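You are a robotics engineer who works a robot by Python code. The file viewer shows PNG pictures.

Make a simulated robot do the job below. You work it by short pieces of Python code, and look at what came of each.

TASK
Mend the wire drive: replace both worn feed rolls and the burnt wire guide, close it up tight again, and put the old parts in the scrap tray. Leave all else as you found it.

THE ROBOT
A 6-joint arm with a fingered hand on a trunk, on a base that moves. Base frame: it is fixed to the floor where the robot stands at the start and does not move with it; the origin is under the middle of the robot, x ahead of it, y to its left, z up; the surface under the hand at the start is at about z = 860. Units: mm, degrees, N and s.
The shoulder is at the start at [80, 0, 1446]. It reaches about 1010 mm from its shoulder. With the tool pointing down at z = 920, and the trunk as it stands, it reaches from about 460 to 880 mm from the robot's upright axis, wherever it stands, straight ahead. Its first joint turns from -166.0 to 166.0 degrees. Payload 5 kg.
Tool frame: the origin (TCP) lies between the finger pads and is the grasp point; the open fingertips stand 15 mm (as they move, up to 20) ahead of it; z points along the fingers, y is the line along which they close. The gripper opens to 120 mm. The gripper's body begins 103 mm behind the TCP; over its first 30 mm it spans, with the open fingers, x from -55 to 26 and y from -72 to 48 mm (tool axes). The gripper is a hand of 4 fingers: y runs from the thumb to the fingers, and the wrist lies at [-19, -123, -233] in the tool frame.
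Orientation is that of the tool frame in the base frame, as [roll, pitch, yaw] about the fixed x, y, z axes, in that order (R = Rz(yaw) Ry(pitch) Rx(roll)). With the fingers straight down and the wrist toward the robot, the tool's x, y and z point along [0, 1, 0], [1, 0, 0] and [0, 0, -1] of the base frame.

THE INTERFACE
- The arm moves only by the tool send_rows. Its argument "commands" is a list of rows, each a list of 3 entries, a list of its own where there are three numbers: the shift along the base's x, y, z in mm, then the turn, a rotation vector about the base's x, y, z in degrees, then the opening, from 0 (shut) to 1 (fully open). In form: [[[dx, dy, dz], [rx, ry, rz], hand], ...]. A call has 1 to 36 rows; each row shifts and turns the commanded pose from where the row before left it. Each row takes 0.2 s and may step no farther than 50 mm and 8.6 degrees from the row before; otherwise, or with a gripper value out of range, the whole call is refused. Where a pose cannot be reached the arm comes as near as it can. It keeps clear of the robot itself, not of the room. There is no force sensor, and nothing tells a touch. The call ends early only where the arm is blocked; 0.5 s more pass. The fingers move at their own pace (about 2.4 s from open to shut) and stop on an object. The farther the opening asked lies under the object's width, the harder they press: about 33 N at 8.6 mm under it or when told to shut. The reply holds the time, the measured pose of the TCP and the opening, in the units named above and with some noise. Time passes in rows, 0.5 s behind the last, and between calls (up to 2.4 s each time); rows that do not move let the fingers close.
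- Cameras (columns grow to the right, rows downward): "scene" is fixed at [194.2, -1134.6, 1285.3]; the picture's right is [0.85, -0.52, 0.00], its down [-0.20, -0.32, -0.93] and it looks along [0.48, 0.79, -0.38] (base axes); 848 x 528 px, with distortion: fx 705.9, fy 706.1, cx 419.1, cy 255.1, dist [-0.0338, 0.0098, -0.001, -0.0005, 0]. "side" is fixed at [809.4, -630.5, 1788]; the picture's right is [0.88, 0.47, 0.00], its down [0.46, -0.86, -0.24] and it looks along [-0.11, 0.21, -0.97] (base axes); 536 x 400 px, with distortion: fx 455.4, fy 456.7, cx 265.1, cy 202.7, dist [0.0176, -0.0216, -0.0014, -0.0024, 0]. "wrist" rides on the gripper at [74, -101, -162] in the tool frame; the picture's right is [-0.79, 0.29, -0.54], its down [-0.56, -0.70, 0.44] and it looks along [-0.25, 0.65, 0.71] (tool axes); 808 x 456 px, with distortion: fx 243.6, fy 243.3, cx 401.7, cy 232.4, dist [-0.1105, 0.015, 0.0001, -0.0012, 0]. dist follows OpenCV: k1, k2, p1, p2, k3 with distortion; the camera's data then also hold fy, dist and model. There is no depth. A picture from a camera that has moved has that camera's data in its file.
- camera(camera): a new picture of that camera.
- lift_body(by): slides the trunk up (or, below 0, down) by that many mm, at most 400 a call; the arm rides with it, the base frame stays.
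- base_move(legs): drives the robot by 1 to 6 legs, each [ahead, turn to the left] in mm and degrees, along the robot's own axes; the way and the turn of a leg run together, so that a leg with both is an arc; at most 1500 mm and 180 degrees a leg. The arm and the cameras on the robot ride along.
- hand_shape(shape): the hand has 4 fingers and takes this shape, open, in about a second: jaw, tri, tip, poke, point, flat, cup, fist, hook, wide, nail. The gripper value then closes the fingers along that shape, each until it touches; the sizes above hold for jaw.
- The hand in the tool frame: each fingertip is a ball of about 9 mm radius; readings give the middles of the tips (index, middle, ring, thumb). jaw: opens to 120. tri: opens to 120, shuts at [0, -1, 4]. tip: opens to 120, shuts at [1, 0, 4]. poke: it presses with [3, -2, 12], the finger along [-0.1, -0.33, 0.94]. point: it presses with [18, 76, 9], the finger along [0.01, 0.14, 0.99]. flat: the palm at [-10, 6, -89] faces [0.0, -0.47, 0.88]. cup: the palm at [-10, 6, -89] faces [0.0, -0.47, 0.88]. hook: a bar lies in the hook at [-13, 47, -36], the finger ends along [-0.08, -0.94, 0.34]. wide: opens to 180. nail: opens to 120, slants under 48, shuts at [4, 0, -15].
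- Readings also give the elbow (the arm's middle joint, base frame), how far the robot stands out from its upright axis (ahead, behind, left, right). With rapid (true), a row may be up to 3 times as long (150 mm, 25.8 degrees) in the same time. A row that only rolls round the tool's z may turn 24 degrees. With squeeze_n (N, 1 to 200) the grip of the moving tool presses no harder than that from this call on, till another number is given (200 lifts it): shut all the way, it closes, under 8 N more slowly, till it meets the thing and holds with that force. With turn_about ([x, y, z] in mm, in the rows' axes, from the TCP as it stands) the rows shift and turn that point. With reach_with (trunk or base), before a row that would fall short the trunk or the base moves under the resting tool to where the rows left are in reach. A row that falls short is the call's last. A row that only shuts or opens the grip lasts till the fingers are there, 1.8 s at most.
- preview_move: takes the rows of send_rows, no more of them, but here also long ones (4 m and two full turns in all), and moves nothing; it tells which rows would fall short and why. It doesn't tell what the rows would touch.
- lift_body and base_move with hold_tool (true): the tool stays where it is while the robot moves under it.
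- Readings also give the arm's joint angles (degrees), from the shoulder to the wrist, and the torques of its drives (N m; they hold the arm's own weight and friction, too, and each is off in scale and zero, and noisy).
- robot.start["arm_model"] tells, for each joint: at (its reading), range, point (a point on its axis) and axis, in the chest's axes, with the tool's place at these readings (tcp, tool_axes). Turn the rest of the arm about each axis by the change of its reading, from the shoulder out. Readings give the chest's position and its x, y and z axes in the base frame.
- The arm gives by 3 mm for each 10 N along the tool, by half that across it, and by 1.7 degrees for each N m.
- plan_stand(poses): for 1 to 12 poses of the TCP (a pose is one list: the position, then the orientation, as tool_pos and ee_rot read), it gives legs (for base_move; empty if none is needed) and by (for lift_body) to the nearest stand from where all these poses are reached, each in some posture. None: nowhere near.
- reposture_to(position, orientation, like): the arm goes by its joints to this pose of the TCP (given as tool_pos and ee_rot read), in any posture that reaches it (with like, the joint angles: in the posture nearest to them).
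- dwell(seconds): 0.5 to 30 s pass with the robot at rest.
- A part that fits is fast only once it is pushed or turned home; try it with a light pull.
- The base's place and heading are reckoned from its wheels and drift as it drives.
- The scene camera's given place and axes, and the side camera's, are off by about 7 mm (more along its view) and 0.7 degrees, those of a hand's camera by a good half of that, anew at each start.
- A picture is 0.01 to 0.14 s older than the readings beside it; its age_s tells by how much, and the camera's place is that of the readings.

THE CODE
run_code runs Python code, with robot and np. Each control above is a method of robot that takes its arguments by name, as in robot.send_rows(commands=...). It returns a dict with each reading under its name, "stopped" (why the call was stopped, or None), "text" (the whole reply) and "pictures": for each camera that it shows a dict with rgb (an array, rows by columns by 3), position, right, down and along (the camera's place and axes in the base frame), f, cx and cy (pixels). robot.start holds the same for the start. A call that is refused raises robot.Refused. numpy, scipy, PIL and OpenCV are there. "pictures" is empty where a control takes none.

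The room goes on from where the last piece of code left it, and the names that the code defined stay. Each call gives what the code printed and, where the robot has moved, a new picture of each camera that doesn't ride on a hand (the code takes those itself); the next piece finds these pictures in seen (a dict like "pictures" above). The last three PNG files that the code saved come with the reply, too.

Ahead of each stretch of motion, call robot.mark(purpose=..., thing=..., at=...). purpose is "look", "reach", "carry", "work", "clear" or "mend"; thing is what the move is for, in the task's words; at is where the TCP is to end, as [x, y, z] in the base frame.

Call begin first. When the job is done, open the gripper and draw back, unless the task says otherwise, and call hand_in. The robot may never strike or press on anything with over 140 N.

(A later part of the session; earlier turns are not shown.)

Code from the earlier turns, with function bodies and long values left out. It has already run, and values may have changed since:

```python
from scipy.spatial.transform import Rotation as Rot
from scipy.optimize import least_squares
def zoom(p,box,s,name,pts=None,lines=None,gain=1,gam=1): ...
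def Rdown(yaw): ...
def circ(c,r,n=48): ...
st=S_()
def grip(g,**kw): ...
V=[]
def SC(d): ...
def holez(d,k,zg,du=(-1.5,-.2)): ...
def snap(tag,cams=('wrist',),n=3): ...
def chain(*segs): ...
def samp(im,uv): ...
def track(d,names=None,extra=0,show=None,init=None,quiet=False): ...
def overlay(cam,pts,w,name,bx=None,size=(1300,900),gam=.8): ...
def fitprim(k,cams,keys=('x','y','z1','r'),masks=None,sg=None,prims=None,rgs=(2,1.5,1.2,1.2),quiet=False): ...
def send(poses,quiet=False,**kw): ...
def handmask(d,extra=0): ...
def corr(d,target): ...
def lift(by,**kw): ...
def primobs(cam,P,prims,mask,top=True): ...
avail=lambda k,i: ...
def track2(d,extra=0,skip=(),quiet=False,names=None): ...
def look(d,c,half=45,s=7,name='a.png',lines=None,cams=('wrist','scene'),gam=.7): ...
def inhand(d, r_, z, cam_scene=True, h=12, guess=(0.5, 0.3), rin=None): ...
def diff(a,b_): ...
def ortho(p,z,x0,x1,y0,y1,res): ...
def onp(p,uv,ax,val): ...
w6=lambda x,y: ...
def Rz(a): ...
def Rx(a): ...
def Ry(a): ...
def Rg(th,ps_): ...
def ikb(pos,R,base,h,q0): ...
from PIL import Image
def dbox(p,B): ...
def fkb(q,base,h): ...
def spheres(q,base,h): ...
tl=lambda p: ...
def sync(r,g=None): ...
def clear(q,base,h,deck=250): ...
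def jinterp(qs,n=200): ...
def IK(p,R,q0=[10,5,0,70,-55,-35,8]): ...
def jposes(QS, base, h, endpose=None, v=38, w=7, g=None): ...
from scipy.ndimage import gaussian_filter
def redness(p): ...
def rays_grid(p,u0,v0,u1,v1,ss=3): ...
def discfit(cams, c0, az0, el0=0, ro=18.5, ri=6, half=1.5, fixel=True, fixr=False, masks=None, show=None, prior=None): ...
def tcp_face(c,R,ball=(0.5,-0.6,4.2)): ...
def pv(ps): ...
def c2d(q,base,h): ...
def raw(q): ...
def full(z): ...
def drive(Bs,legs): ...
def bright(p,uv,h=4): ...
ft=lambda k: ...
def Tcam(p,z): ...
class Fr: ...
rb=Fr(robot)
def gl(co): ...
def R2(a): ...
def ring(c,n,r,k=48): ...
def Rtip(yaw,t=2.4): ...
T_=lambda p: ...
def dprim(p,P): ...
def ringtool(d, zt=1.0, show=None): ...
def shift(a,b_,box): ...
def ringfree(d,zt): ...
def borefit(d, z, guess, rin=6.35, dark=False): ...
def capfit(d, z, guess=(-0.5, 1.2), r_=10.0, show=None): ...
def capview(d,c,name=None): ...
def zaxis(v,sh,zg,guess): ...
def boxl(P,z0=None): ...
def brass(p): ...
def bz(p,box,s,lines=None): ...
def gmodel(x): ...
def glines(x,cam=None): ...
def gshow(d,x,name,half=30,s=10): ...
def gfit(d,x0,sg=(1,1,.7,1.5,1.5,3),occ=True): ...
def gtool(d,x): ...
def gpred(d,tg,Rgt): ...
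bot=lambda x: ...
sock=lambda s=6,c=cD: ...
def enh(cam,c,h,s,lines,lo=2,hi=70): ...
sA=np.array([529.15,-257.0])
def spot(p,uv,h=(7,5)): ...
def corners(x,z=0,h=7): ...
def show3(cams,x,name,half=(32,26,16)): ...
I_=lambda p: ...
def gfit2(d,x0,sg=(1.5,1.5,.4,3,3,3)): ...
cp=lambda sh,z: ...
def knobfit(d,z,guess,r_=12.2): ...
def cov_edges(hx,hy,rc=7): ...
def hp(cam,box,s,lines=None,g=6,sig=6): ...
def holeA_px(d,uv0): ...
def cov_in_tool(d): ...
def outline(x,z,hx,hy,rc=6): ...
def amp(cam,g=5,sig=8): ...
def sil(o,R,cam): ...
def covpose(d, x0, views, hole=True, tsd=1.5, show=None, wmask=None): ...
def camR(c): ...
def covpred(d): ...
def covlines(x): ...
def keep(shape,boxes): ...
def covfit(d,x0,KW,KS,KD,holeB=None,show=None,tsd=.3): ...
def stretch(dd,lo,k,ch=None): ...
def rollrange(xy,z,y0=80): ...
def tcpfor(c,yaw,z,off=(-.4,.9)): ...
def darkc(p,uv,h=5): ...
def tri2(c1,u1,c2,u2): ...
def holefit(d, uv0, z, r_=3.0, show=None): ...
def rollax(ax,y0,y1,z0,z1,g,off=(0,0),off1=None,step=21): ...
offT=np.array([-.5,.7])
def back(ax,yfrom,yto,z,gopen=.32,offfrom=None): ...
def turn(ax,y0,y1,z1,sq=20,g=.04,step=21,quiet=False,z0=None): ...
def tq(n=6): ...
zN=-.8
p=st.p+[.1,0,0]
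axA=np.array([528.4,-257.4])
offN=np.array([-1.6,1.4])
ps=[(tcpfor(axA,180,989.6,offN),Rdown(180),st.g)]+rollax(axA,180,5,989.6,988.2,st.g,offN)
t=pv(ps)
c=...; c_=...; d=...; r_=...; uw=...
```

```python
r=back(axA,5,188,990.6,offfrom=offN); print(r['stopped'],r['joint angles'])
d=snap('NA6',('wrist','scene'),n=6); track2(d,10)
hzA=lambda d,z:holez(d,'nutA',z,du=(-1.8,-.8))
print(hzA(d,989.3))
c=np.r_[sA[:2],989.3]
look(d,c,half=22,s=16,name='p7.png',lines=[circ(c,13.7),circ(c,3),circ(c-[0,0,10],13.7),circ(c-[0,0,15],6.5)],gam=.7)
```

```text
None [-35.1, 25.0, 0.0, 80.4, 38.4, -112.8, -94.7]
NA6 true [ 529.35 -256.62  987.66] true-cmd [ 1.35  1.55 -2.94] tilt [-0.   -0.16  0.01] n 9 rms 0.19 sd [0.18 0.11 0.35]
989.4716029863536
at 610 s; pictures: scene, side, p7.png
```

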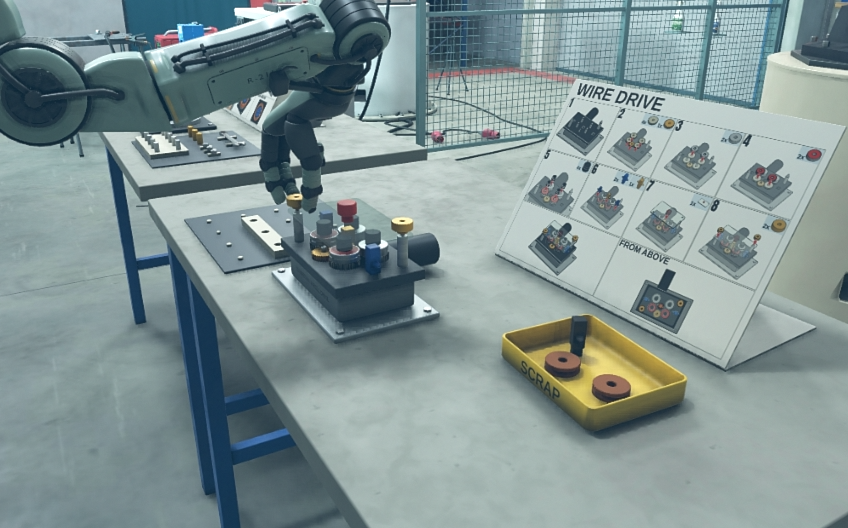

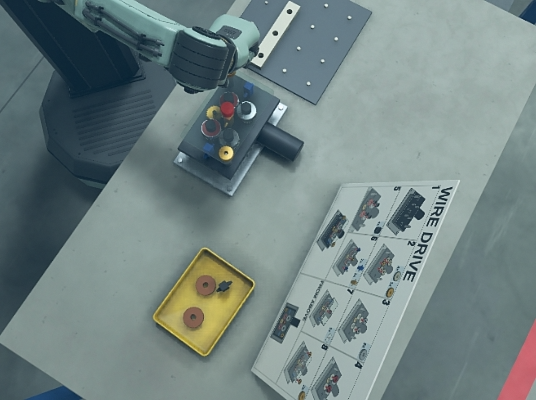

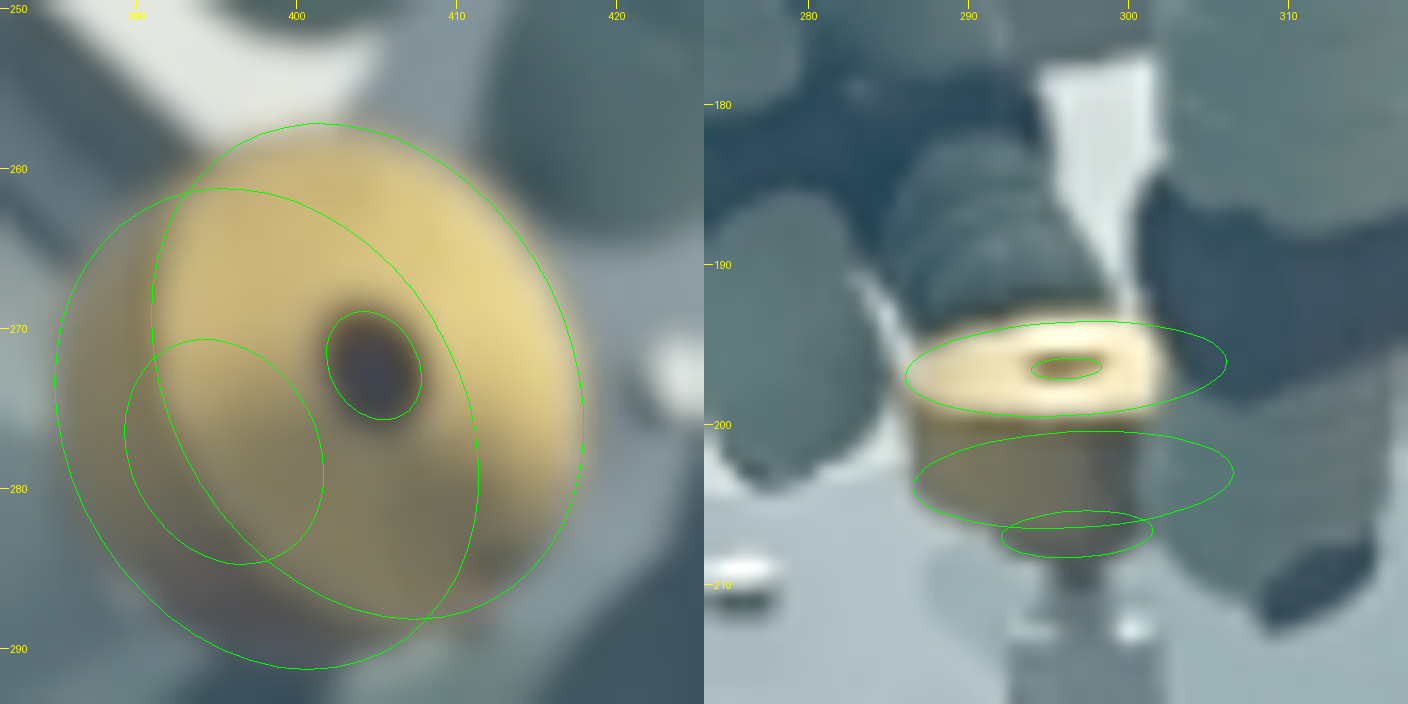

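```python
axA=np.array([528.2,-257.6]); zt=989.45
for i in range(3):
    r=turn(axA,188,4,zt-.7,z0=zt+1.6); print(r['stopped'],r['fingertips'],r['joint angles'][5])
    if r['stopped']: break
    zt-=.51
    r=back(axA,4,188,zt+1.6)
    d=snap('NA7%d'%i,('scene',),n=6); z=hzA(d,zt); print('top',z,'expected',zt)
    if abs(z-zt)>.55 or r['stopped']: break
```

```text
t 613.0 pos [527.98, -257.36, 987.9] err [-0.67 -0.49 -0.85] rot [-179.9, -0.4, 3.62] rerr [ 0.13 -0.39 -0.38] w 18.0 chest 1520.9
None [[11.9, 16.1, 5.7], [-11.0, 16.4, 4.1], [-33.4, -5.1, -78.3], [-1.6, -18.8, 3.7]] -113.1
top 988.8941944391493 expected 988.94
t 621.5 pos [529.39, -256.88, 987.6] err [ 0.74 -0.01 -0.64] rot [179.6, -0.6, 3.72] rerr [-0.36 -0.63 -0.28] w 17.3 chest 1520.9
None [[10.4, 15.5, 5.8], [-11.6, 17.1, 3.9], [-33.7, -4.7, -77.8], [-1.0, -19.1, 2.9]] -112.8
top 988.5505296767615 expected 988.4300000000001
t 629.2 pos [528.59, -256.87, 985.0] err [-0.06 -0.   -2.73] rot [179.9, -0.6, 3.72] rerr [-0.06 -0.61 -0.28] w 18.1 chest 1520.9
None [[11.3, 15.2, 3.6], [-11.8, 16.7, 3.9], [-32.3, -4.8, -78.6], [-1.4, -19.0, 3.1]] -112.6
top 987.9877035649014 expected 987.9200000000001
at 633 s; pictures: scene, side
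```

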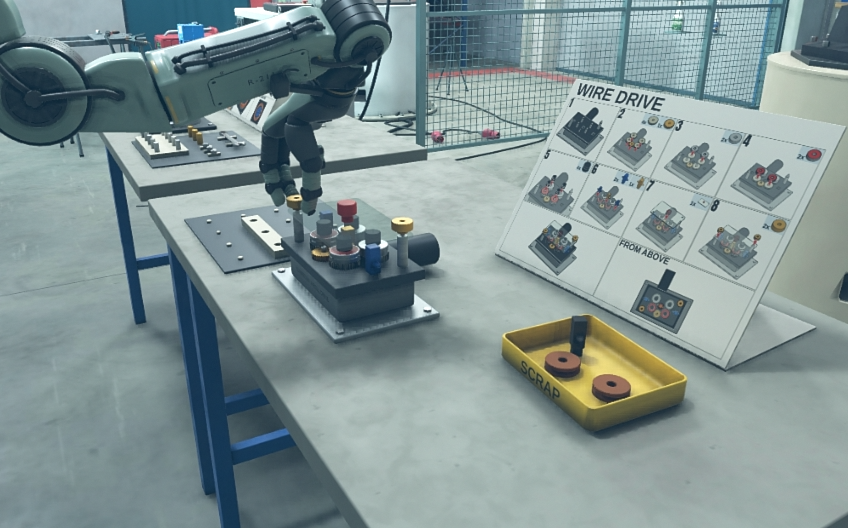

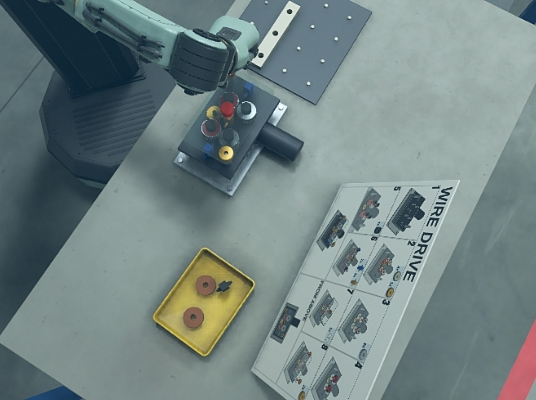

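```python
for i in range(3):
    r=turn(axA,188,4,max(zt,987.2),z0=max(zt+1.8,988.6)); print(r['stopped'],r['fingertips'],r['joint angles'][5])
    if r['stopped']: break
    zt-=.51
    r=back(axA,4,188,max(zt+1.8,988.6))
    d=snap('NA8%d'%i,('scene',),n=6); z=hzA(d,zt); print('top',z,'expected',zt)
    if abs(z-zt)>.55 or r['stopped']: break
d=snap('NA9',('wrist','scene'),n=6); track2(d,10)
c=np.r_[sA[:2],z]
look(d,c,half=22,s=16,name='p7.png',lines=[circ(c,13.7),circ(c,3),circ(c-[0,0,10],13.7),circ(c-[0,0,15],6.5)],gam=.7)
```

```text
t 636.9 pos [527.21, -256.14, 984.9] err [-1.44  0.73 -3.02] rot [-180.0, -0.5, 3.82] rerr [ 0.03 -0.5  -0.18] w 19.4 chest 1520.9
None [[11.8, 15.8, 4.0], [-11.5, 17.2, 4.7], [-33.1, -5.3, -77.6], [-0.9, -19.1, 1.8]] -112.4
top 987.3535487328629 expected 987.4100000000001
t 644.9 pos [527.9, -256.25, 984.6] err [-0.75  0.62 -2.81] rot [179.6, -0.3, 3.62] rerr [-0.38 -0.33 -0.38] w 15.6 chest 1521.1
None [[11.8, 15.9, 4.7], [-13.0, 16.3, 4.2], [-33.3, -5.3, -77.9], [-1.1, -19.2, 3.3]] -112.7
top 986.8956941131346 expected 986.9000000000001
t 652.8 pos [529.11, -256.18, 985.0] err [ 0.46  0.69 -2.2 ] rot [179.9, -0.5, 4.12] rerr [-0.06 -0.51  0.12] w 16.9 chest 1521.1
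None [[12.1, 15.7, 5.4], [-11.0, 17.8, 4.1], [-32.4, -4.8, -77.9], [-0.9, -19.6, 2.8]] -112.5
top 986.3079366881275 expected 986.3900000000001
NA9 true [ 529.47 -257.73  984.93] true-cmd [ 1.67  0.63 -3.67] tilt [ 0.02 -0.03  0.35] n 9 rms 0.28 sd [0.19 0.13 0.4 ]
at 657 s; pictures: scene, side, p7.png
```

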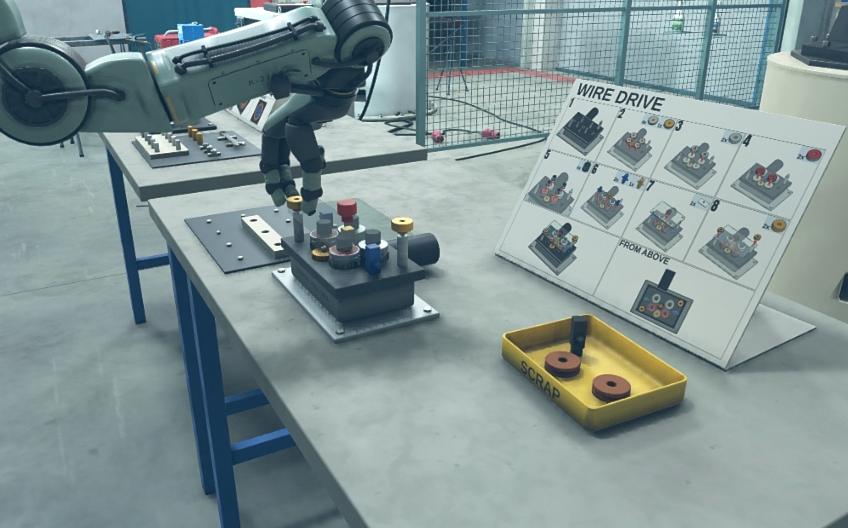

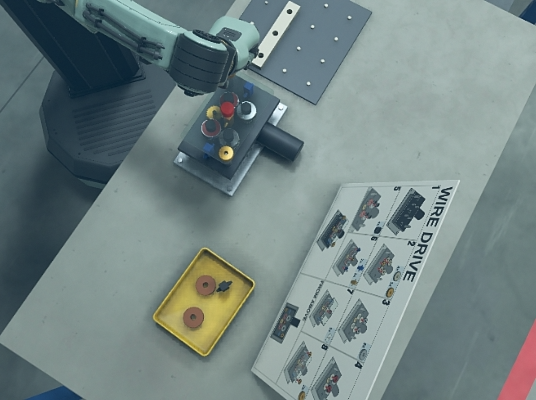

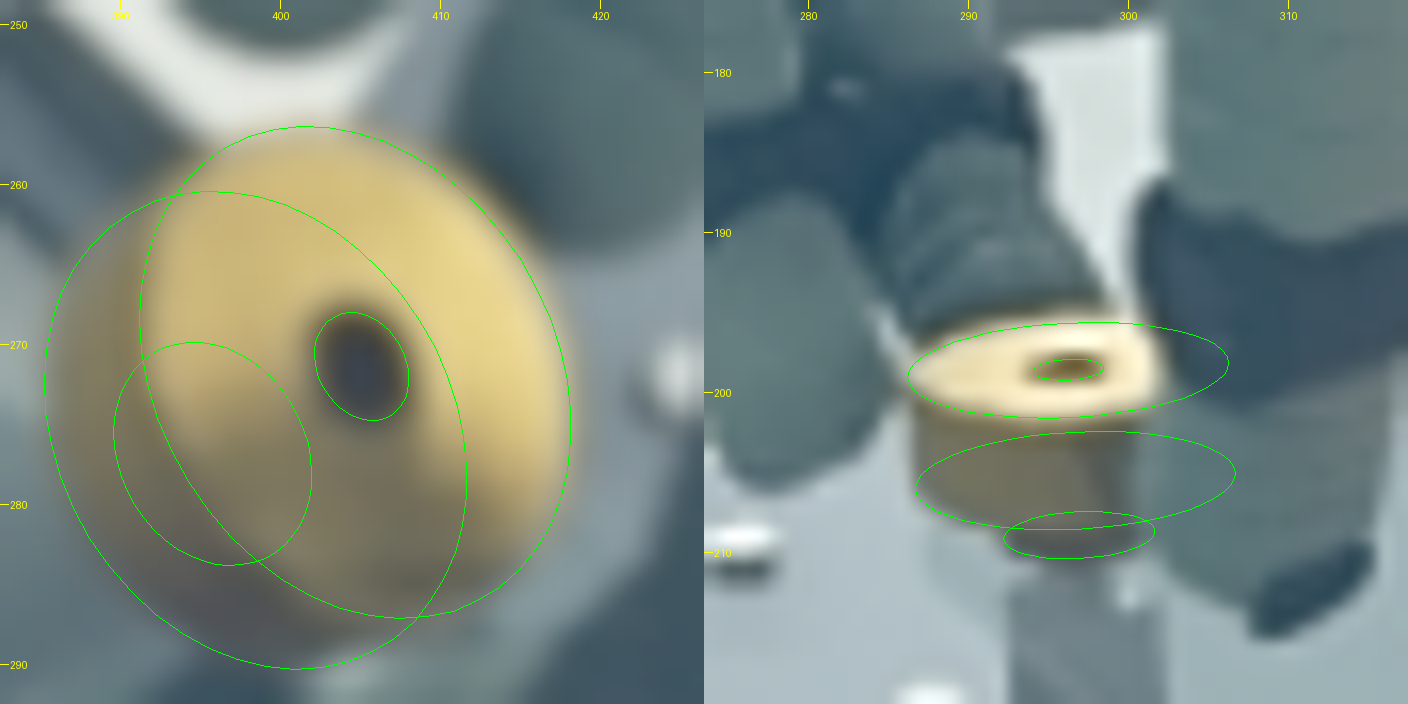

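```python
r=turn(axA,188,4,987.8,sq=200,g=0.,step=17,z0=989.0); print(r['stopped'],r['fingertips'],r['joint torques'])
r=back(axA,4,180,989.0)
d=snap('NA10',('scene',),n=8); print('top',hzA(d,985.9)); dNA10=d
```

```text
t 661.4 pos [526.17, -257.82, 985.5] err [-2.48 -0.95 -2.3 ] rot [179.8, -0.2, 3.72] rerr [-0.19 -0.21 -0.28] w 14.2 chest 1521.1
None [[12.3, 13.9, 5.2], [-10.8, 14.8, 4.5], [-32.7, -4.5, -77.6], [-0.1, -19.0, 3.6]] [4.49, 24.46, -3.08, 9.96, -1.72, 0.69, 0.19]
top 985.8363399199847
at 665 s; pictures: scene, side
```

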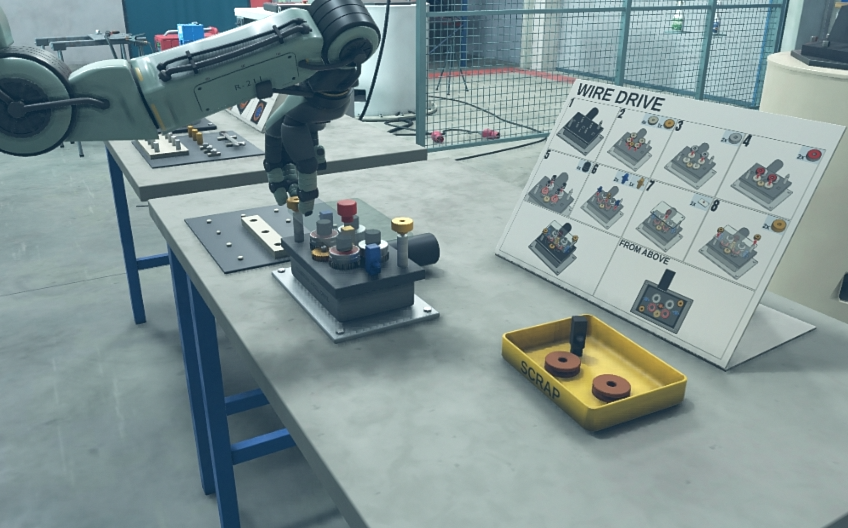

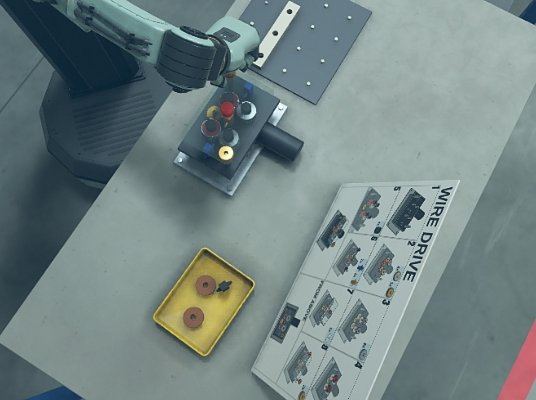

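```python
r=turn(axA,180,70,988.0,sq=200,g=0.,step=14); print(r['stopped'],r['fingertips'],r['joint torques'])
d=snap('NA11',('scene','wrist'),n=8); track2(d,10); print('top',hzA(d,985.8))
c=np.r_[sA[:2],985.8]
look(d,c,half=22,s=16,name='p7.png',gam=.7)
```

```text
t 668.7 pos [525.28, -257.41, 984.5] err [-2.43 -0.52 -3.5 ] rot [180.0, -0.2, 70.02] rerr [ 0.19 -0.07  0.02] w 17.6 chest 1522.1
None [[11.0, 16.5, 4.1], [-13.3, 16.2, 2.8], [-32.9, -5.0, -77.9], [-3.8, -18.2, 1.6]] [3.42, 17.93, -2.62, 9.92, -0.37, 0.73, -0.01]
NA11 true [ 527.73 -255.99  984.86] true-cmd [ 0.01  0.9  -3.14] tilt [ 0.2  -0.14  0.03] n 9 rms 0.09 sd [0.24 0.17 0.39]
top 985.6267284718576
at 669 s; pictures: scene, side, p7.png
```

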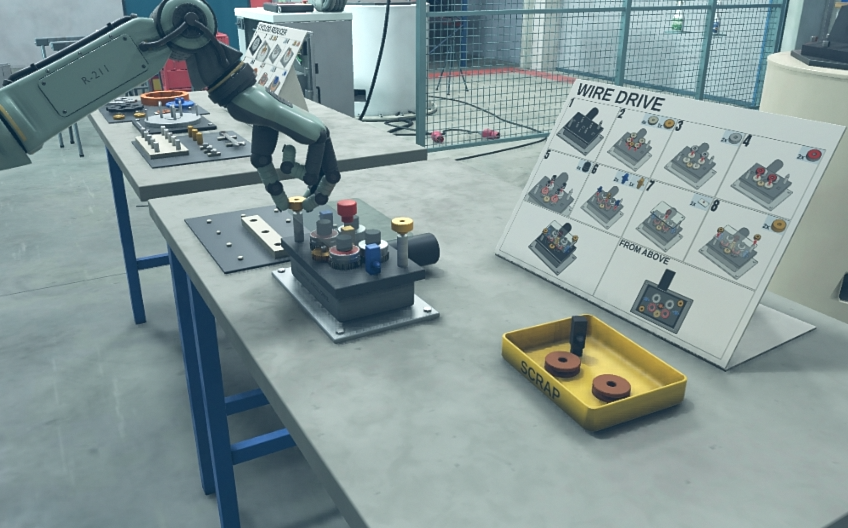

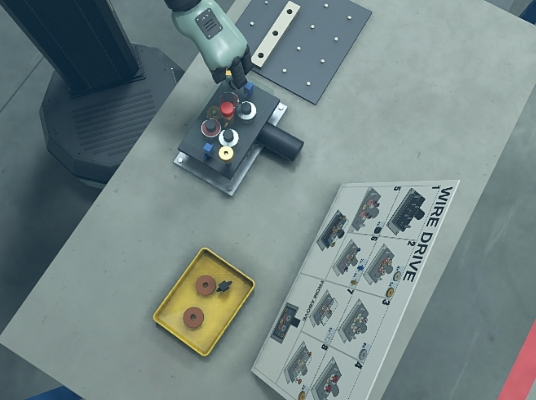

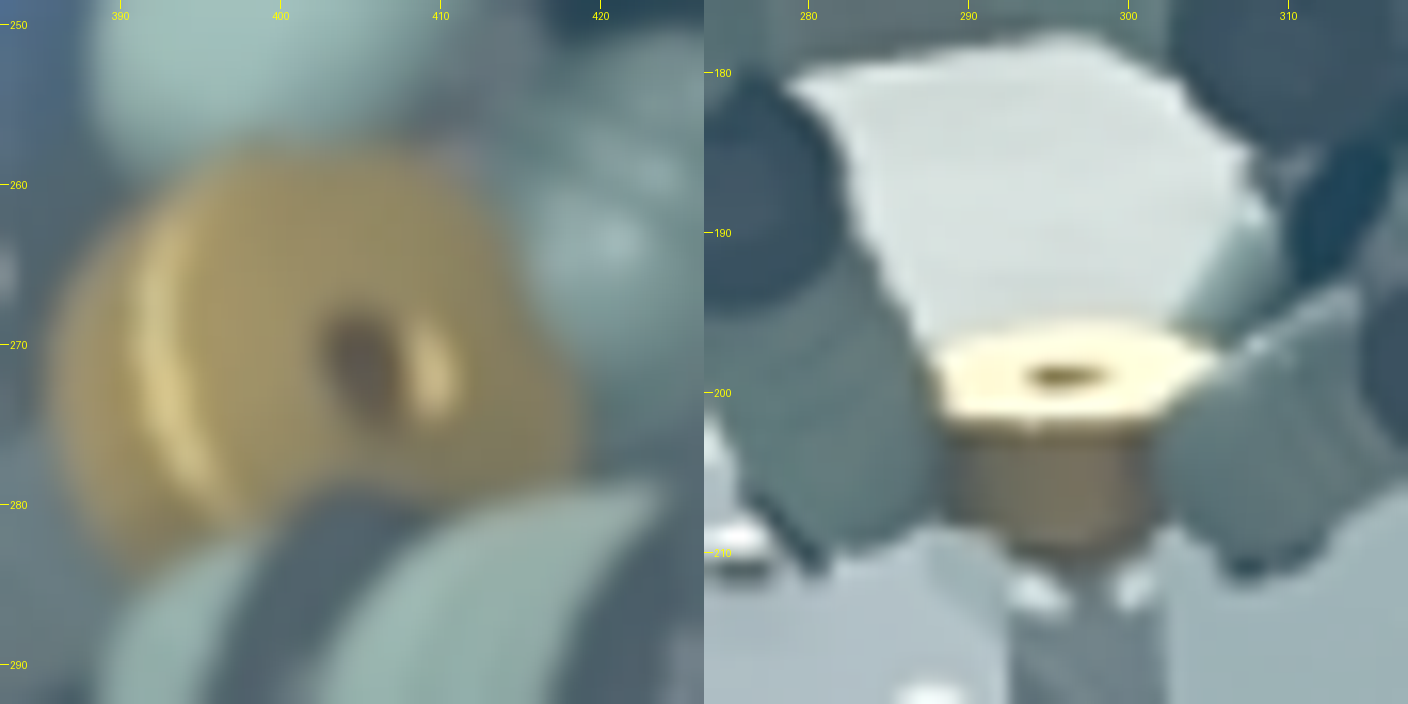

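```python
dNA11=d
r=send(rollax(axA,70,25,988.0,988.2,0.,offT,step=13),squeeze_n=200); print(r['stopped'],r['fingertips'],r['joint torques'])
rb.mark(purpose='clear',thing='cover nut',at=[480.,-270.,1100.])
grip(.4,quiet=True); print(st.last['fingertips'])
d=snap('NA12',('scene','wrist'),n=8); track2(d,10); print('top',hzA(d,985.8),'B',holez(d,'nutB',985.8))
a1=look(d,c,half=16,s=16,name=None,cams=('scene',),gam=1); a0=look(dNA11,c,half=16,s=16,name=None,cams=('scene',),gam=1); a2=look(V[0],c,half=16,s=16,name=None,cams=('scene',),gam=1)
Image.fromarray(np.hstack([a2,a0,a1])).save('p7.png')
for dd in (V[0],dNA10,dNA11,d): print(dd['scene']['rgb'][194:214,295,0])
```

```text
t 670.1 pos [527.61, -255.95, 984.7] err [-0.75  0.8  -3.5 ] rot [180.0, -0.1, 25.52] rerr [ 0.04 -0.09  0.52] w 17.5 chest 1521.7
None [[10.9, 16.6, 3.4], [-12.7, 16.9, 2.1], [-32.9, -5.0, -77.9], [-4.8, -17.8, 2.2]] [4.46, 20.79, -2.77, 8.78, -1.67, 0.04, 0.22]
[[11.7, 32.9, 5.3], [-10.8, 33.0, 5.7], [-33.2, -8.1, -65.4], [-0.8, -33.8, 3.5]]
NA12 true [ 529.48 -256.6   985.03] true-cmd [ 1.12  0.15 -3.17] tilt [ 0.06 -0.11  0.25] n 7 rms 0.12 sd [0.14 0.15 0.25]
top 985.5207993057539 B 985.5106229176982
[193 200 241 255 242 163 247 255 188  98  94  94  93  92  92  92  72  97 157 186]
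[ 47  48 141 198 161  92 175 213  98  61  63  63  65  67  70  69  62  70  83  80]
[193 198 231 255 237 104 200 255 133  78  82  82  82  82  82  81  51  77 146 181]
[190 197 233 255 248 143 202 255 118  76  84  87  86  85  87  85  63  84 140 166]
at 672 s; pictures: scene, side, p7.png
```

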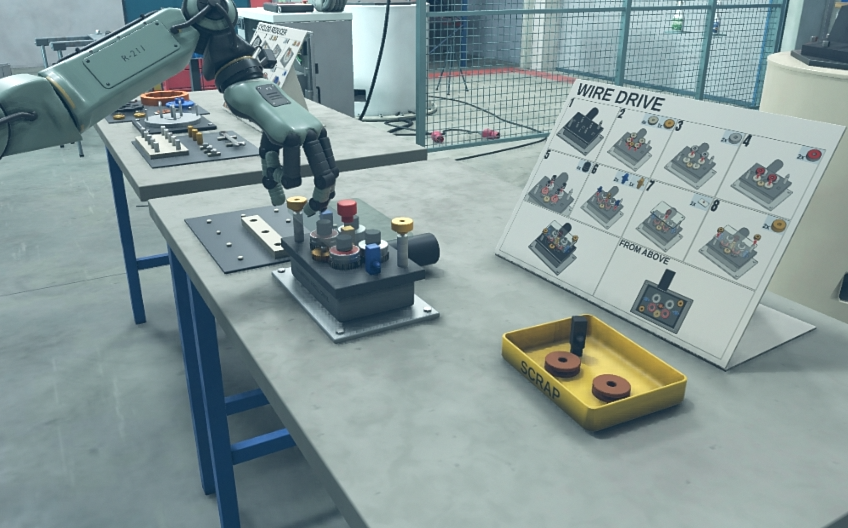

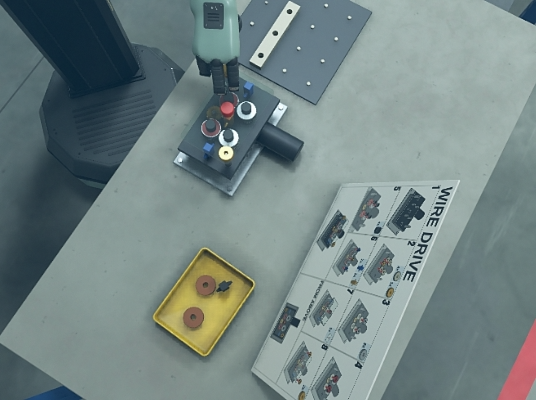

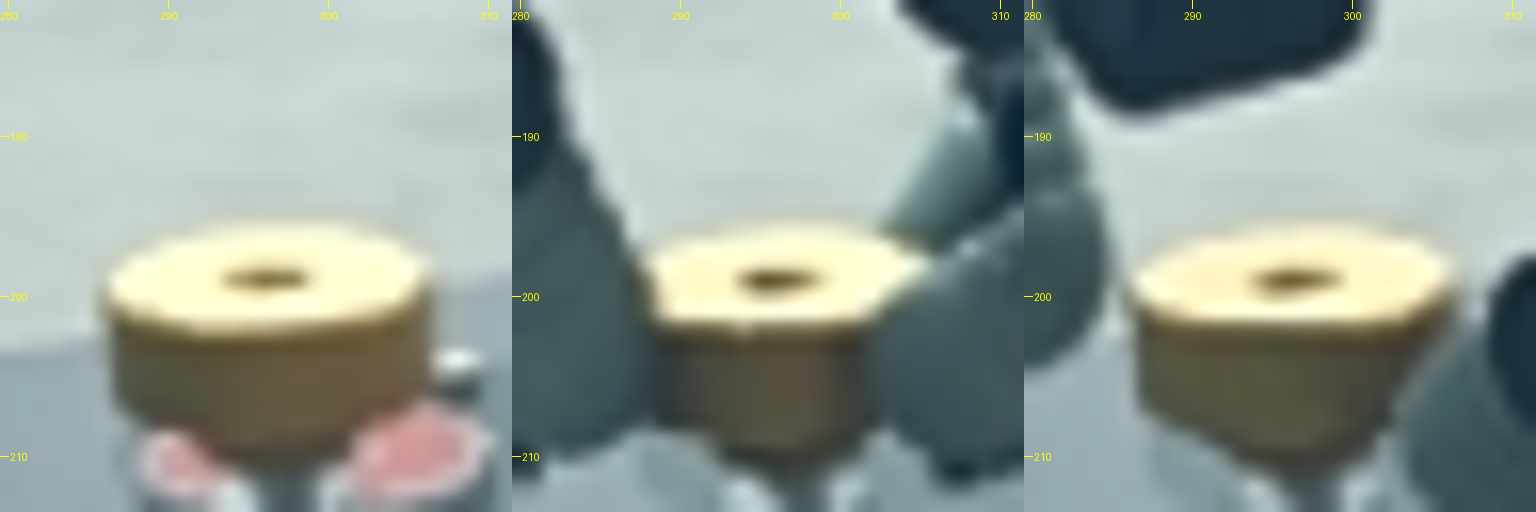

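```python
d=snap('NA13',('scene',),n=16)
ref=np.mean([v['scene']['rgb'].astype(float) for v in V[:3]],0); cur=d['scene']['rgb'].astype(float)
from scipy.ndimage import map_coordinates
def subshift(a,b_,box,mask=None):
    x0,y0,x1,y1=box; gy,gx=np.mgrid[y0:y1,x0:x1].astype(float)
    A=[gaussian_filter(a[:,:,k],.7) for k in range(3)]; B=[gaussian_filter(b_[:,:,k],.7) for k in range(3)]
    def f(x): return np.concatenate([(map_coordinates(B[k],[gy+x[1],gx+x[0]],order=3)-(x[2+k]*A[k][y0:y1,x0:x1]+x[5+k])).ravel() for k in range(3)])
    s=least_squares(f,[0,0,1,1,1,0,0,0],loss='soft_l1',f_scale=3); return s.x[:2].round(3),np.sqrt((f(s.x)**2).mean()).round(1)
print('nutB',subshift(ref,cur,(388,213,416,234)))
print('nutB top',subshift(ref,cur,(392,214,412,226)))
print('nutB low',subshift(ref,cur,(389,226,415,234)))
print('postB',subshift(ref,cur,(394,234,410,266)))
print('nutA left',subshift(ref,cur,(284,193,302,206)))
print('nutA top',subshift(ref,cur,(288,194,304,205)))
print('postA',subshift(ref,cur,(290,214,304,244)))
print('knob',subshift(ref,cur,(339,197,359,214)))
print('base',subshift(ref,cur,(330,300,440,345)))
for v in V[:12]:
    if v.get('r'): print(v['tag'],v['r']['clock'],v['r']['ee_rot'],Rot.from_matrix(v['cmdR']).as_euler('xyz',degrees=True)[2].round(1),v['r']['fingertips'][3],v['r']['joint torques'][-1])
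```

```text
nutB (array([0.  , 0.25]), np.float64(9.1))
nutB top (array([0.18, 0.26]), np.float64(11.5))
nutB low (array([-0.05,  0.11]), np.float64(2.2))
postB (array([-0.02, -0.02]), np.float64(2.4))
nutA left (array([ 0.52, -0.1 ]), np.float64(15.4))
nutA top (array([ 0.17, -0.07]), np.float64(7.4))
postA (array([-0.02, -0.17]), np.float64(18.6))
knob (array([-0.1 ,  0.07]), np.float64(5.0))
base (array([ 0.15, -0.12]), np.float64(8.3))
Traceback (most recent call last):
  File "code239", line 20, in <module>
    if v.get('r'): print(v['tag'],v['r']['clock'],v['r']['ee_rot'],Rot.from_matrix(v['cmdR']).as_euler('xyz',degrees=True)[2].round(1),v['r']['fingertips'][3],v['r']['joint torques'][-1])
                                                                                   ~^^^^^^^^
KeyError: 'cmdR'
at 672 s; pictures: none, as the robot has not moved
```

```python
np.set_printoptions(linewidth=220)
for nm,im in (('ref',ref),('cur',cur)):
    print(nm); print(im[194:213,285:308,0].round().astype(int))
for nm,im in (('ref',ref),('cur',cur)):
    print(nm,'blue'); print(im[194:205,285:308,2].round().astype(int))
```

```text
ref
[[195 197 198 199 198 197 197 196 194 194 194 196 195 196 196 197 197 197 197 193 188 189 192]
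 [197 199 199 199 201 199 198 200 201 200 200 201 201 201 201 201 200 198 194 190 189 192 195]
 [199 199 199 197 200 202 205 217 229 237 241 245 245 245 244 244 238 220 211 197 193 194 195]
 [194 197 198 203 218 242 251 255 255 255 255 255 255 255 255 255 255 255 255 246 215 199 196]
 [196 195 213 248 254 255 255 255 255 254 242 231 233 237 253 255 255 255 255 255 255 227 200]
 [198 199 252 255 255 255 255 255 250 191 163 133 139 150 230 255 255 255 255 255 255 197 182]
 [197 176 235 255 255 255 255 255 255 255 247 239 254 255 255 255 255 255 255 255 204 139 156]
 [200 155 146 195 213 249 255 255 255 255 255 255 255 255 255 255 242 225 204 166 133 117 152]
 [200 160  92 102 113 137 156 190 193 194 186 184 177 161 151 139 128 122 119 105 106 117 153]
 [163 144  90  83  83  83  85  93  94  96  96  99  98  97  96  96  97  99 105 105 107 114 155]
 [156 144  89  84  83  83  83  84  86  88  92  94  96  97  99 100 100 101 106 105 106 115 195]
 [158 153  89  83  82  82  83  85  87  90  92  95  97  99  99  99  99 100 104 104 105 106 139]
 [158 153  89  80  80  81  82  84  85  89  92  94  96  98  98  98  98  99 103 101 104 105  91]
 [157 158 114  79  74  77  80  83  85  88  90  94  96  98  97  97  97  96 104 109 138 172 154]
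 [155 159 153 116  89  91  86  83  85  88  91  93  95  96  96  95  93 106 145 171 197 206 197]
 [154 155 145 140 174 203 165 110  90  91  91  88  84  85  82  80  90 162 204 208 211 210 201]
 [153 153 135 156 197 197 199 162 104  83  73  73  74  74  74  83 108 183 222 209 209 208 202]
 [153 153 141 153 194 194 200 196 168 139  97  75  73  73  89 140 180 193 200 203 203 201 204]
 [152 152 147 134 154 187 210 198 202 211 157  94  77  75 109 181 191 182 190 208 209 202 189]]
cur
[[184 198 198 197 197 196 195 193 192 191 191 193 193 193 193 194 195 195 194 190 186 187 190]
 [177 199 197 197 197 196 196 195 196 196 197 197 197 198 198 197 196 194 190 187 186 189 193]
 [160 198 195 194 197 200 201 203 214 227 233 234 240 241 239 236 225 209 195 193 190 191 193]
 [138 194 193 198 214 234 250 252 254 255 255 255 255 255 255 255 255 254 253 244 213 196 194]
 [128 189 206 237 253 254 255 255 255 255 248 229 234 237 250 255 255 255 255 255 255 224 195]
 [129 179 250 255 255 255 254 255 252 203 143 114 122 150 195 255 255 255 255 255 252 205 179]
 [156 140 211 255 255 255 255 255 255 236 202 202 226 248 255 255 255 255 255 250 185 139 148]
 [175 137 114 168 203 237 255 255 255 255 255 255 255 255 255 255 248 230 210 144 102  98 141]
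 [198 161  82  91 105 113 114 116 117 118 118 121 125 125 123 129 124 109 100  73  79  93 114]
 [168 143  82  84  86  84  81  81  80  79  76  74  76  75  73  73  74  69  67  68  81  99  94]
 [160 152  85  85  88  87  85  85  85  86  83  81  81  79  77  74  73  69  65  73  97  93  75]
 [159 155  85  84  86  87  84  86  86  86  87  85  83  79  77  72  71  67  64  90  90  76  68]
 [159 159  86  80  84  85  84  86  85  85  86  85  81  79  77  70  70  65  82  97  78  69  66]
 [158 162 107  80  79  81  82  85  85  85  85  85  84  82  77  69  66  60  95  84  72  66  64]
 [156 161 151 117  85  77  76  79  84  86  86  86  86  85  79  70  61  61  84  74  68  63  61]
 [154 156 152 134 131 118  88  69  73  82  85  86  85  75  68  62  67 116  98  69  63  60  59]
 [154 155 146 129 132 136 137 111  73  64  63  64  65  64  62  72  92 130 102  64  60  59  56]
 [154 154 148 130 129 130 134 135 119 109  83  63  63  66  82 122 142 137 113  64  57  59  58]
 [153 153 151 139 131 130 130 129 147 179 140  82  68  72 106 171 170 137 126  83  59  58  58]]
ref blue
[[205 208 209 209 208 207 206 204 201 200 199 201 200 201 201 202 203 204 205 202 197 199 203]
 [207 209 209 209 208 205 202 200 197 194 192 193 192 193 192 193 193 194 195 194 197 201 206]
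 [209 209 206 201 198 195 193 200 206 210 212 214 213 214 214 215 212 198 196 189 192 200 204]
 [203 203 198 194 199 216 220 219 217 215 214 213 215 215 213 215 216 218 223 220 198 195 201]
 [203 192 197 219 218 214 212 210 208 196 180 169 174 181 200 209 210 211 211 216 224 209 199]
 [201 187 220 215 210 208 208 208 194 128  98  69  78  92 174 208 208 208 208 211 210 171 178]
 [198 158 196 212 210 209 207 207 207 198 184 178 196 206 211 210 209 210 208 206 154 110 153]
 [203 140 111 147 160 195 210 211 213 214 215 216 218 214 212 203 184 166 144 110  86  91 151]
 [208 154  68  66  71  91 106 137 139 139 132 130 124 109 100  87  75  68  66  56  66  95 152]
 [178 147  77  58  53  51  49  53  51  52  52  53  54  52  52  53  53  55  60  63  71  92 152]
 [176 152  81  66  61  59  58  56  56  56  57  58  59  59  60  61  62  62  65  65  71  92 189]]
cur blue
[[198 209 208 208 207 206 204 202 200 198 198 198 199 198 199 200 201 203 203 200 196 197 201]
 [193 211 207 207 205 203 201 198 195 191 190 189 188 189 189 189 190 191 192 192 194 199 204]
 [175 209 203 198 195 193 189 187 193 201 203 202 207 207 206 205 198 188 180 184 189 196 202]
 [153 203 193 188 194 204 214 211 209 208 209 208 209 206 206 207 209 212 216 214 194 191 198]
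 [141 190 191 206 211 204 201 199 199 196 186 168 173 177 191 202 201 201 203 210 219 205 194]
 [140 173 222 211 202 196 192 193 187 137  80  54  62  89 134 197 197 197 198 204 204 178 176]
 [166 133 180 208 204 199 196 196 197 174 143 146 169 188 202 203 200 199 197 191 138 115 149]
 [186 133  89 126 152 184 202 212 213 215 218 220 220 216 208 204 188 170 153  96  67  83 147]
 [211 164  67  61  67  74  75  79  80  83  85  88  90  88  84  87  80  66  62  43  60  89 127]
 [185 150  74  63  59  56  53  54  54  55  52  50  52  50  48  48  49  46  48  55  78 108 113]
 [181 163  80  67  65  63  62  62  62  63  61  60  61  60  59  57  57  56  57  73 107 112 100]]
at 672 s; pictures: none, as the robot has not moved
```

```python
ps=chain(([(st.p+[0,0,45],None,None),([480,-262,1110],Rdown(60),1.)],dict(v=26,blend=15)))
t=pv(ps); print(t[:200])
if t.startswith('every'):
    send(ps)
    d=snap('END',('wrist','scene','side'),n=10)
    Image.fromarray(d['wrist']['rgb']).save('q1.png')
    a1=np.array(zoom(SC(d),(265,180,455,350),4,None)); a0=np.array(zoom(V[0]['scene'],(265,180,455,350),4,None))
    Image.fromarray(np.hstack([a0,a1])).save('q2.png')
    s0=robot.start['pictures']['side']
    a1=np.array(zoom(d['side'],(140,0,390,370),3,None)); a0=np.array(zoom(s0,(140,0,390,370),3,None))
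    Image.fromarray(np.hstack([a0,a1])).save('q3.png')
    print(hzA(d,985.8),holez(d,'nutB',985.8),st.last['grip_width'])
```

```text
every row is in reach
fingertips at the last pose, as now bent (base frame): [[518.0, -257.0, 1102.0], [507.0, -277.0, 1102.0], [461.0, -276.0, 1173.0], [454.0, -235.0, 1103.0]]
t 673.9 pos [480.39, -262.06, 1106.1] err [ 0.39 -0.06 -3.9 ] rot [179.7, 0.1, 60.02] rerr [-0.24 -0.21  0.02] w 90.0 chest 1521.4
985.5736627220012 985.5114699693095 90.0
at 682 s; pictures: scene, side, q1.png, q2.png, q3.png
```

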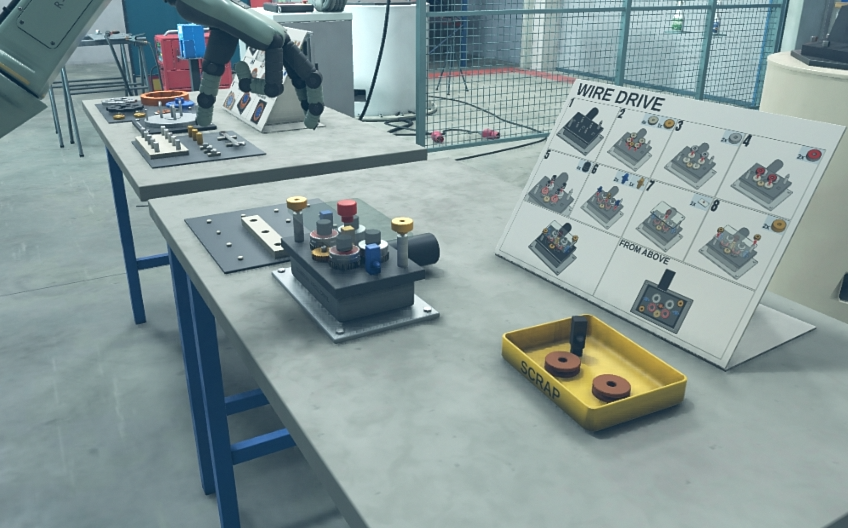

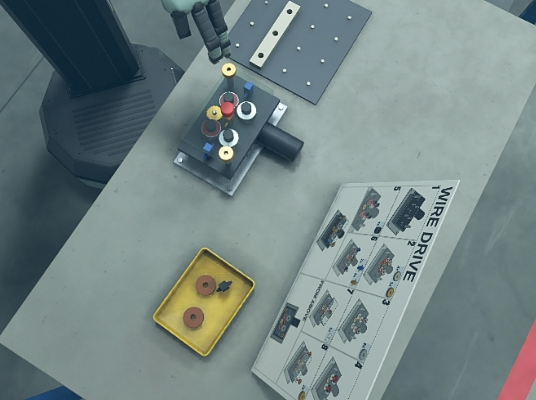

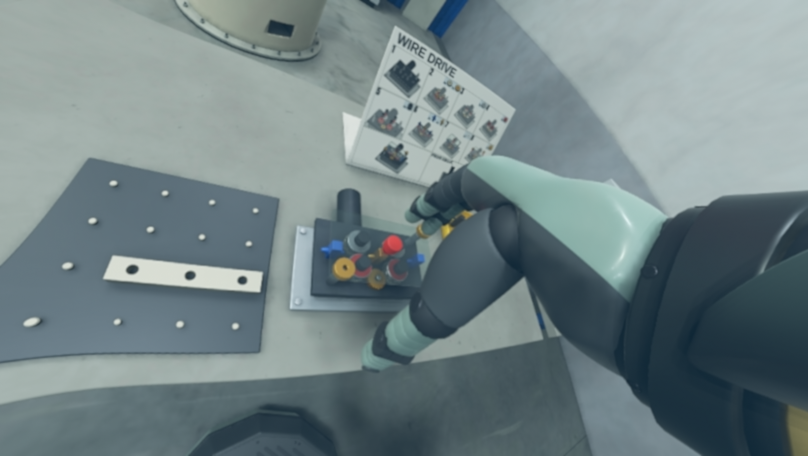

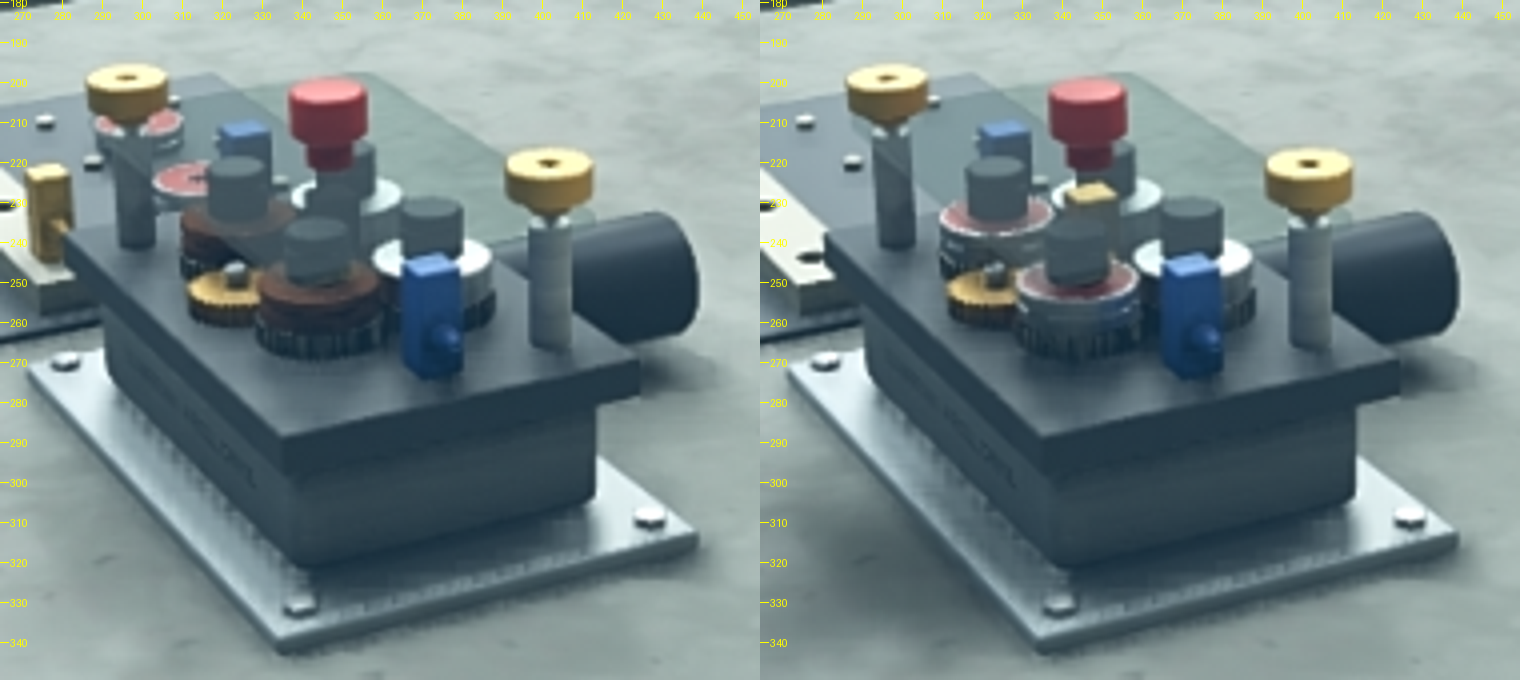

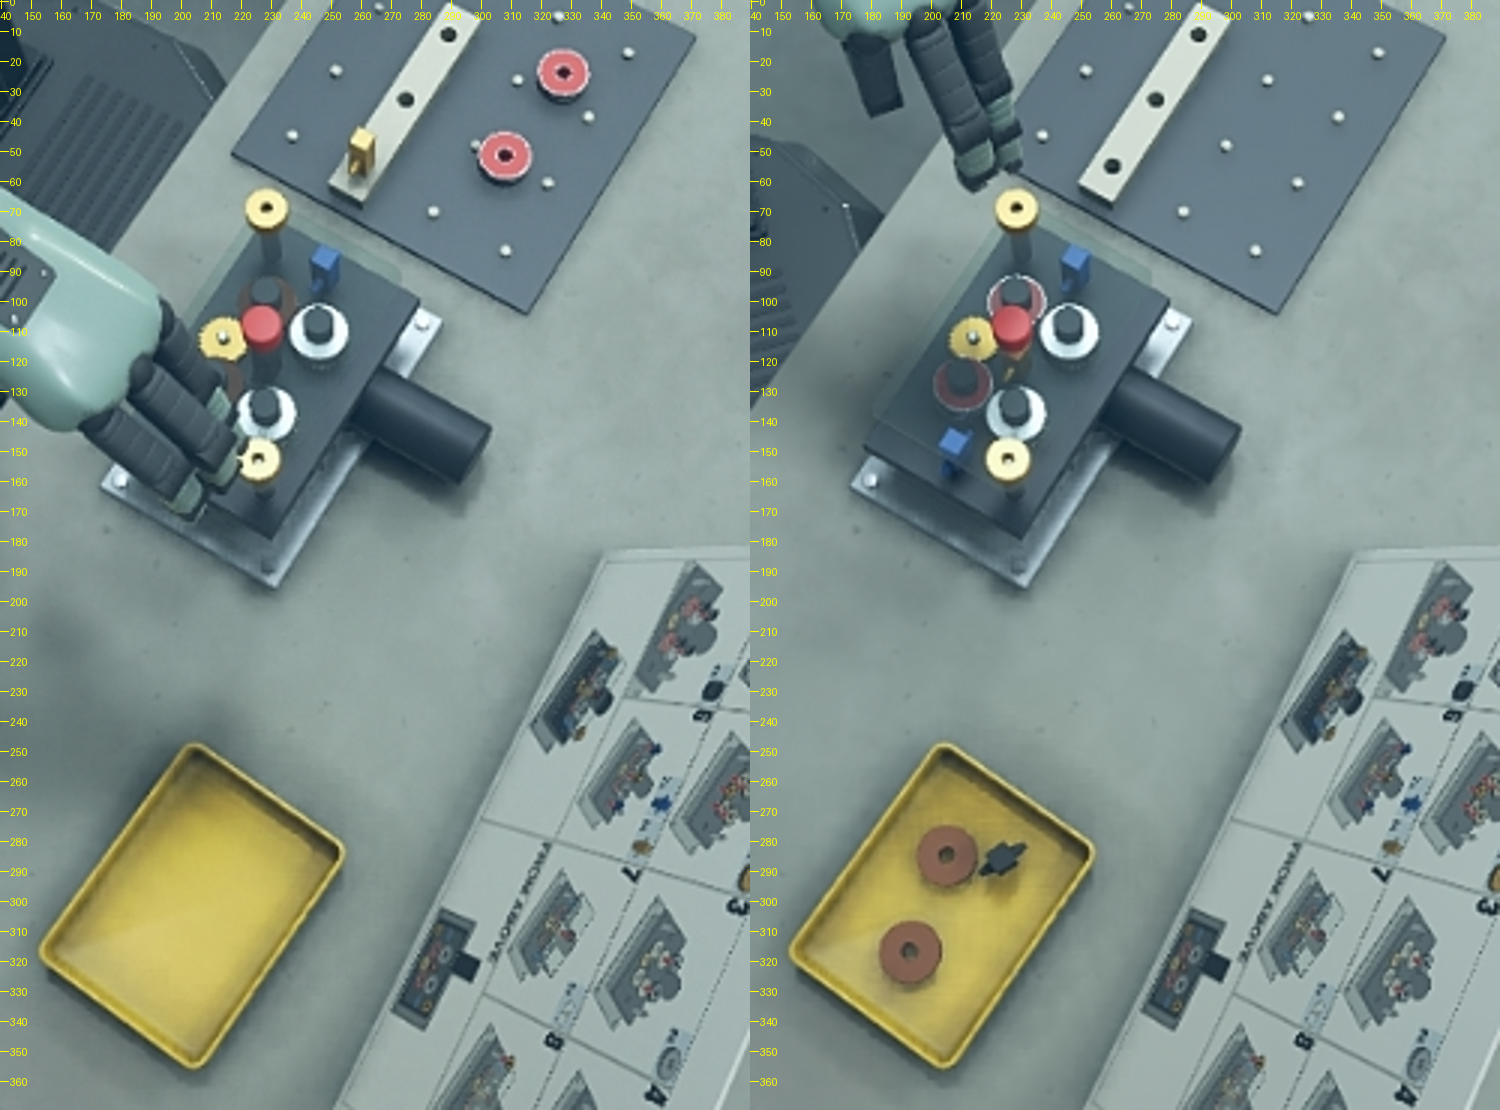

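```python
a=ref; c_=d['scene']['rgb'].astype(float); c_=c_*(np.median(a,(0,1))/np.median(c_,(0,1)))
df=np.clip(np.abs(gaussian_filter(a-c_,(.7,.7,0))).max(2)*4,0,255).astype(np.uint8)
Image.fromarray(np.vstack([ref.astype(np.uint8),np.repeat(df[:,:,None],3,2)])).save('q4.png')
cur=d['scene']['rgb'].astype(float)
for nm,bx_ in (('capL',(316,216,333,228)),('capR',(335,232,353,242)),('knob',(339,197,359,214)),('nutA',(286,193,308,205)),('nutB',(389,213,415,234))): print(nm,subshift(ref,cur,bx_))
```

```text
capL (array([-0.01, -0.01]), np.float64(4.1))
capR (array([3.99, 0.65]), np.float64(5.9))
knob (array([-0.08, -0.06]), np.float64(3.5))
nutA (array([-0.02,  0.08]), np.float64(2.7))
nutB (array([0.02, 0.26]), np.float64(9.2))
at 682 s; pictures: q4.png
```

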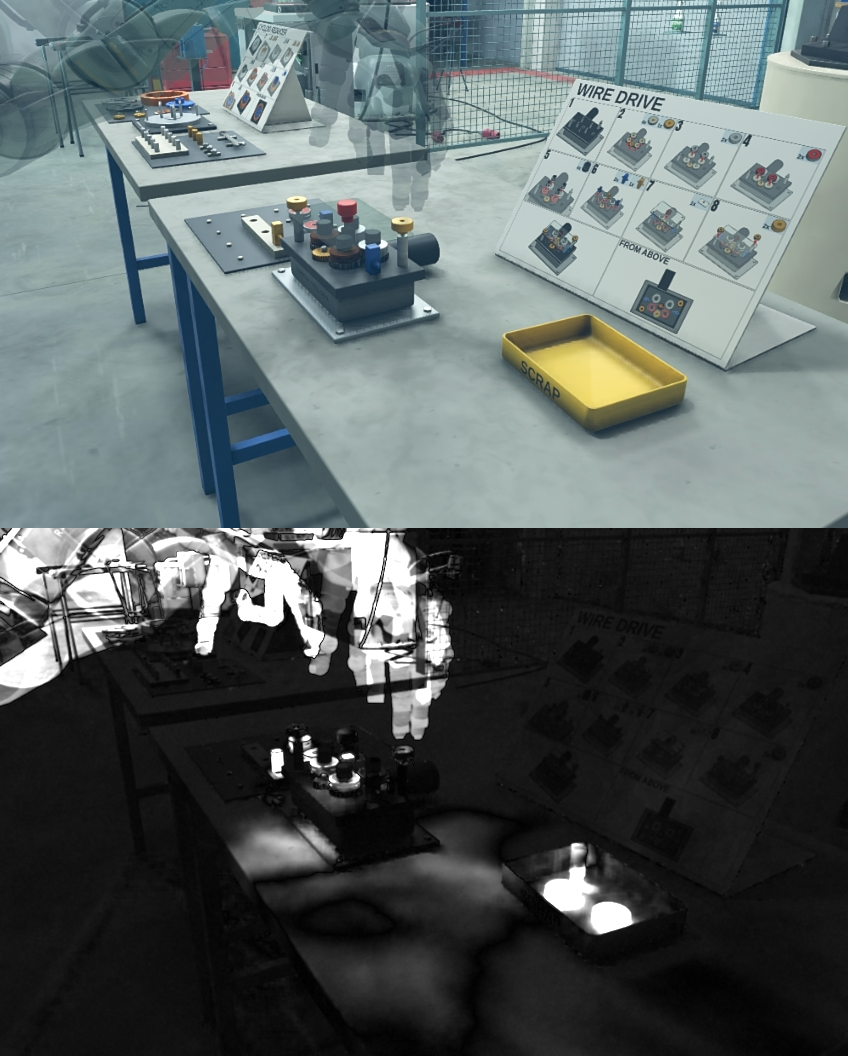

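```python
bx_=(305,205,375,275)
Image.fromarray(np.hstack([np.array(zoom(ref.astype(np.uint8),bx_,11,None,gam=.75)),np.array(zoom(cur.astype(np.uint8),bx_,11,None,gam=.75))])).save('q5.png')
print(ref[232:253,340,1].round()); print(cur[232:253,340,1].round())
print(subshift(ref,cur,(337,236,349,247)))
```

```text
[106.  80.  89. 105. 105. 106. 107.  95.  83.  82.  82.  83.  81.  82.  83.  83.  80.  65.  60.  64.  72.]
[111.  85.  90. 101. 101. 100. 100.  91.  81.  83.  82.  82.  81.  82.  82.  81.  77.  67.  63.  65.  66.]
(array([ 0.7 , -0.04]), np.float64(1.1))
at 682 s; pictures: q5.png
```

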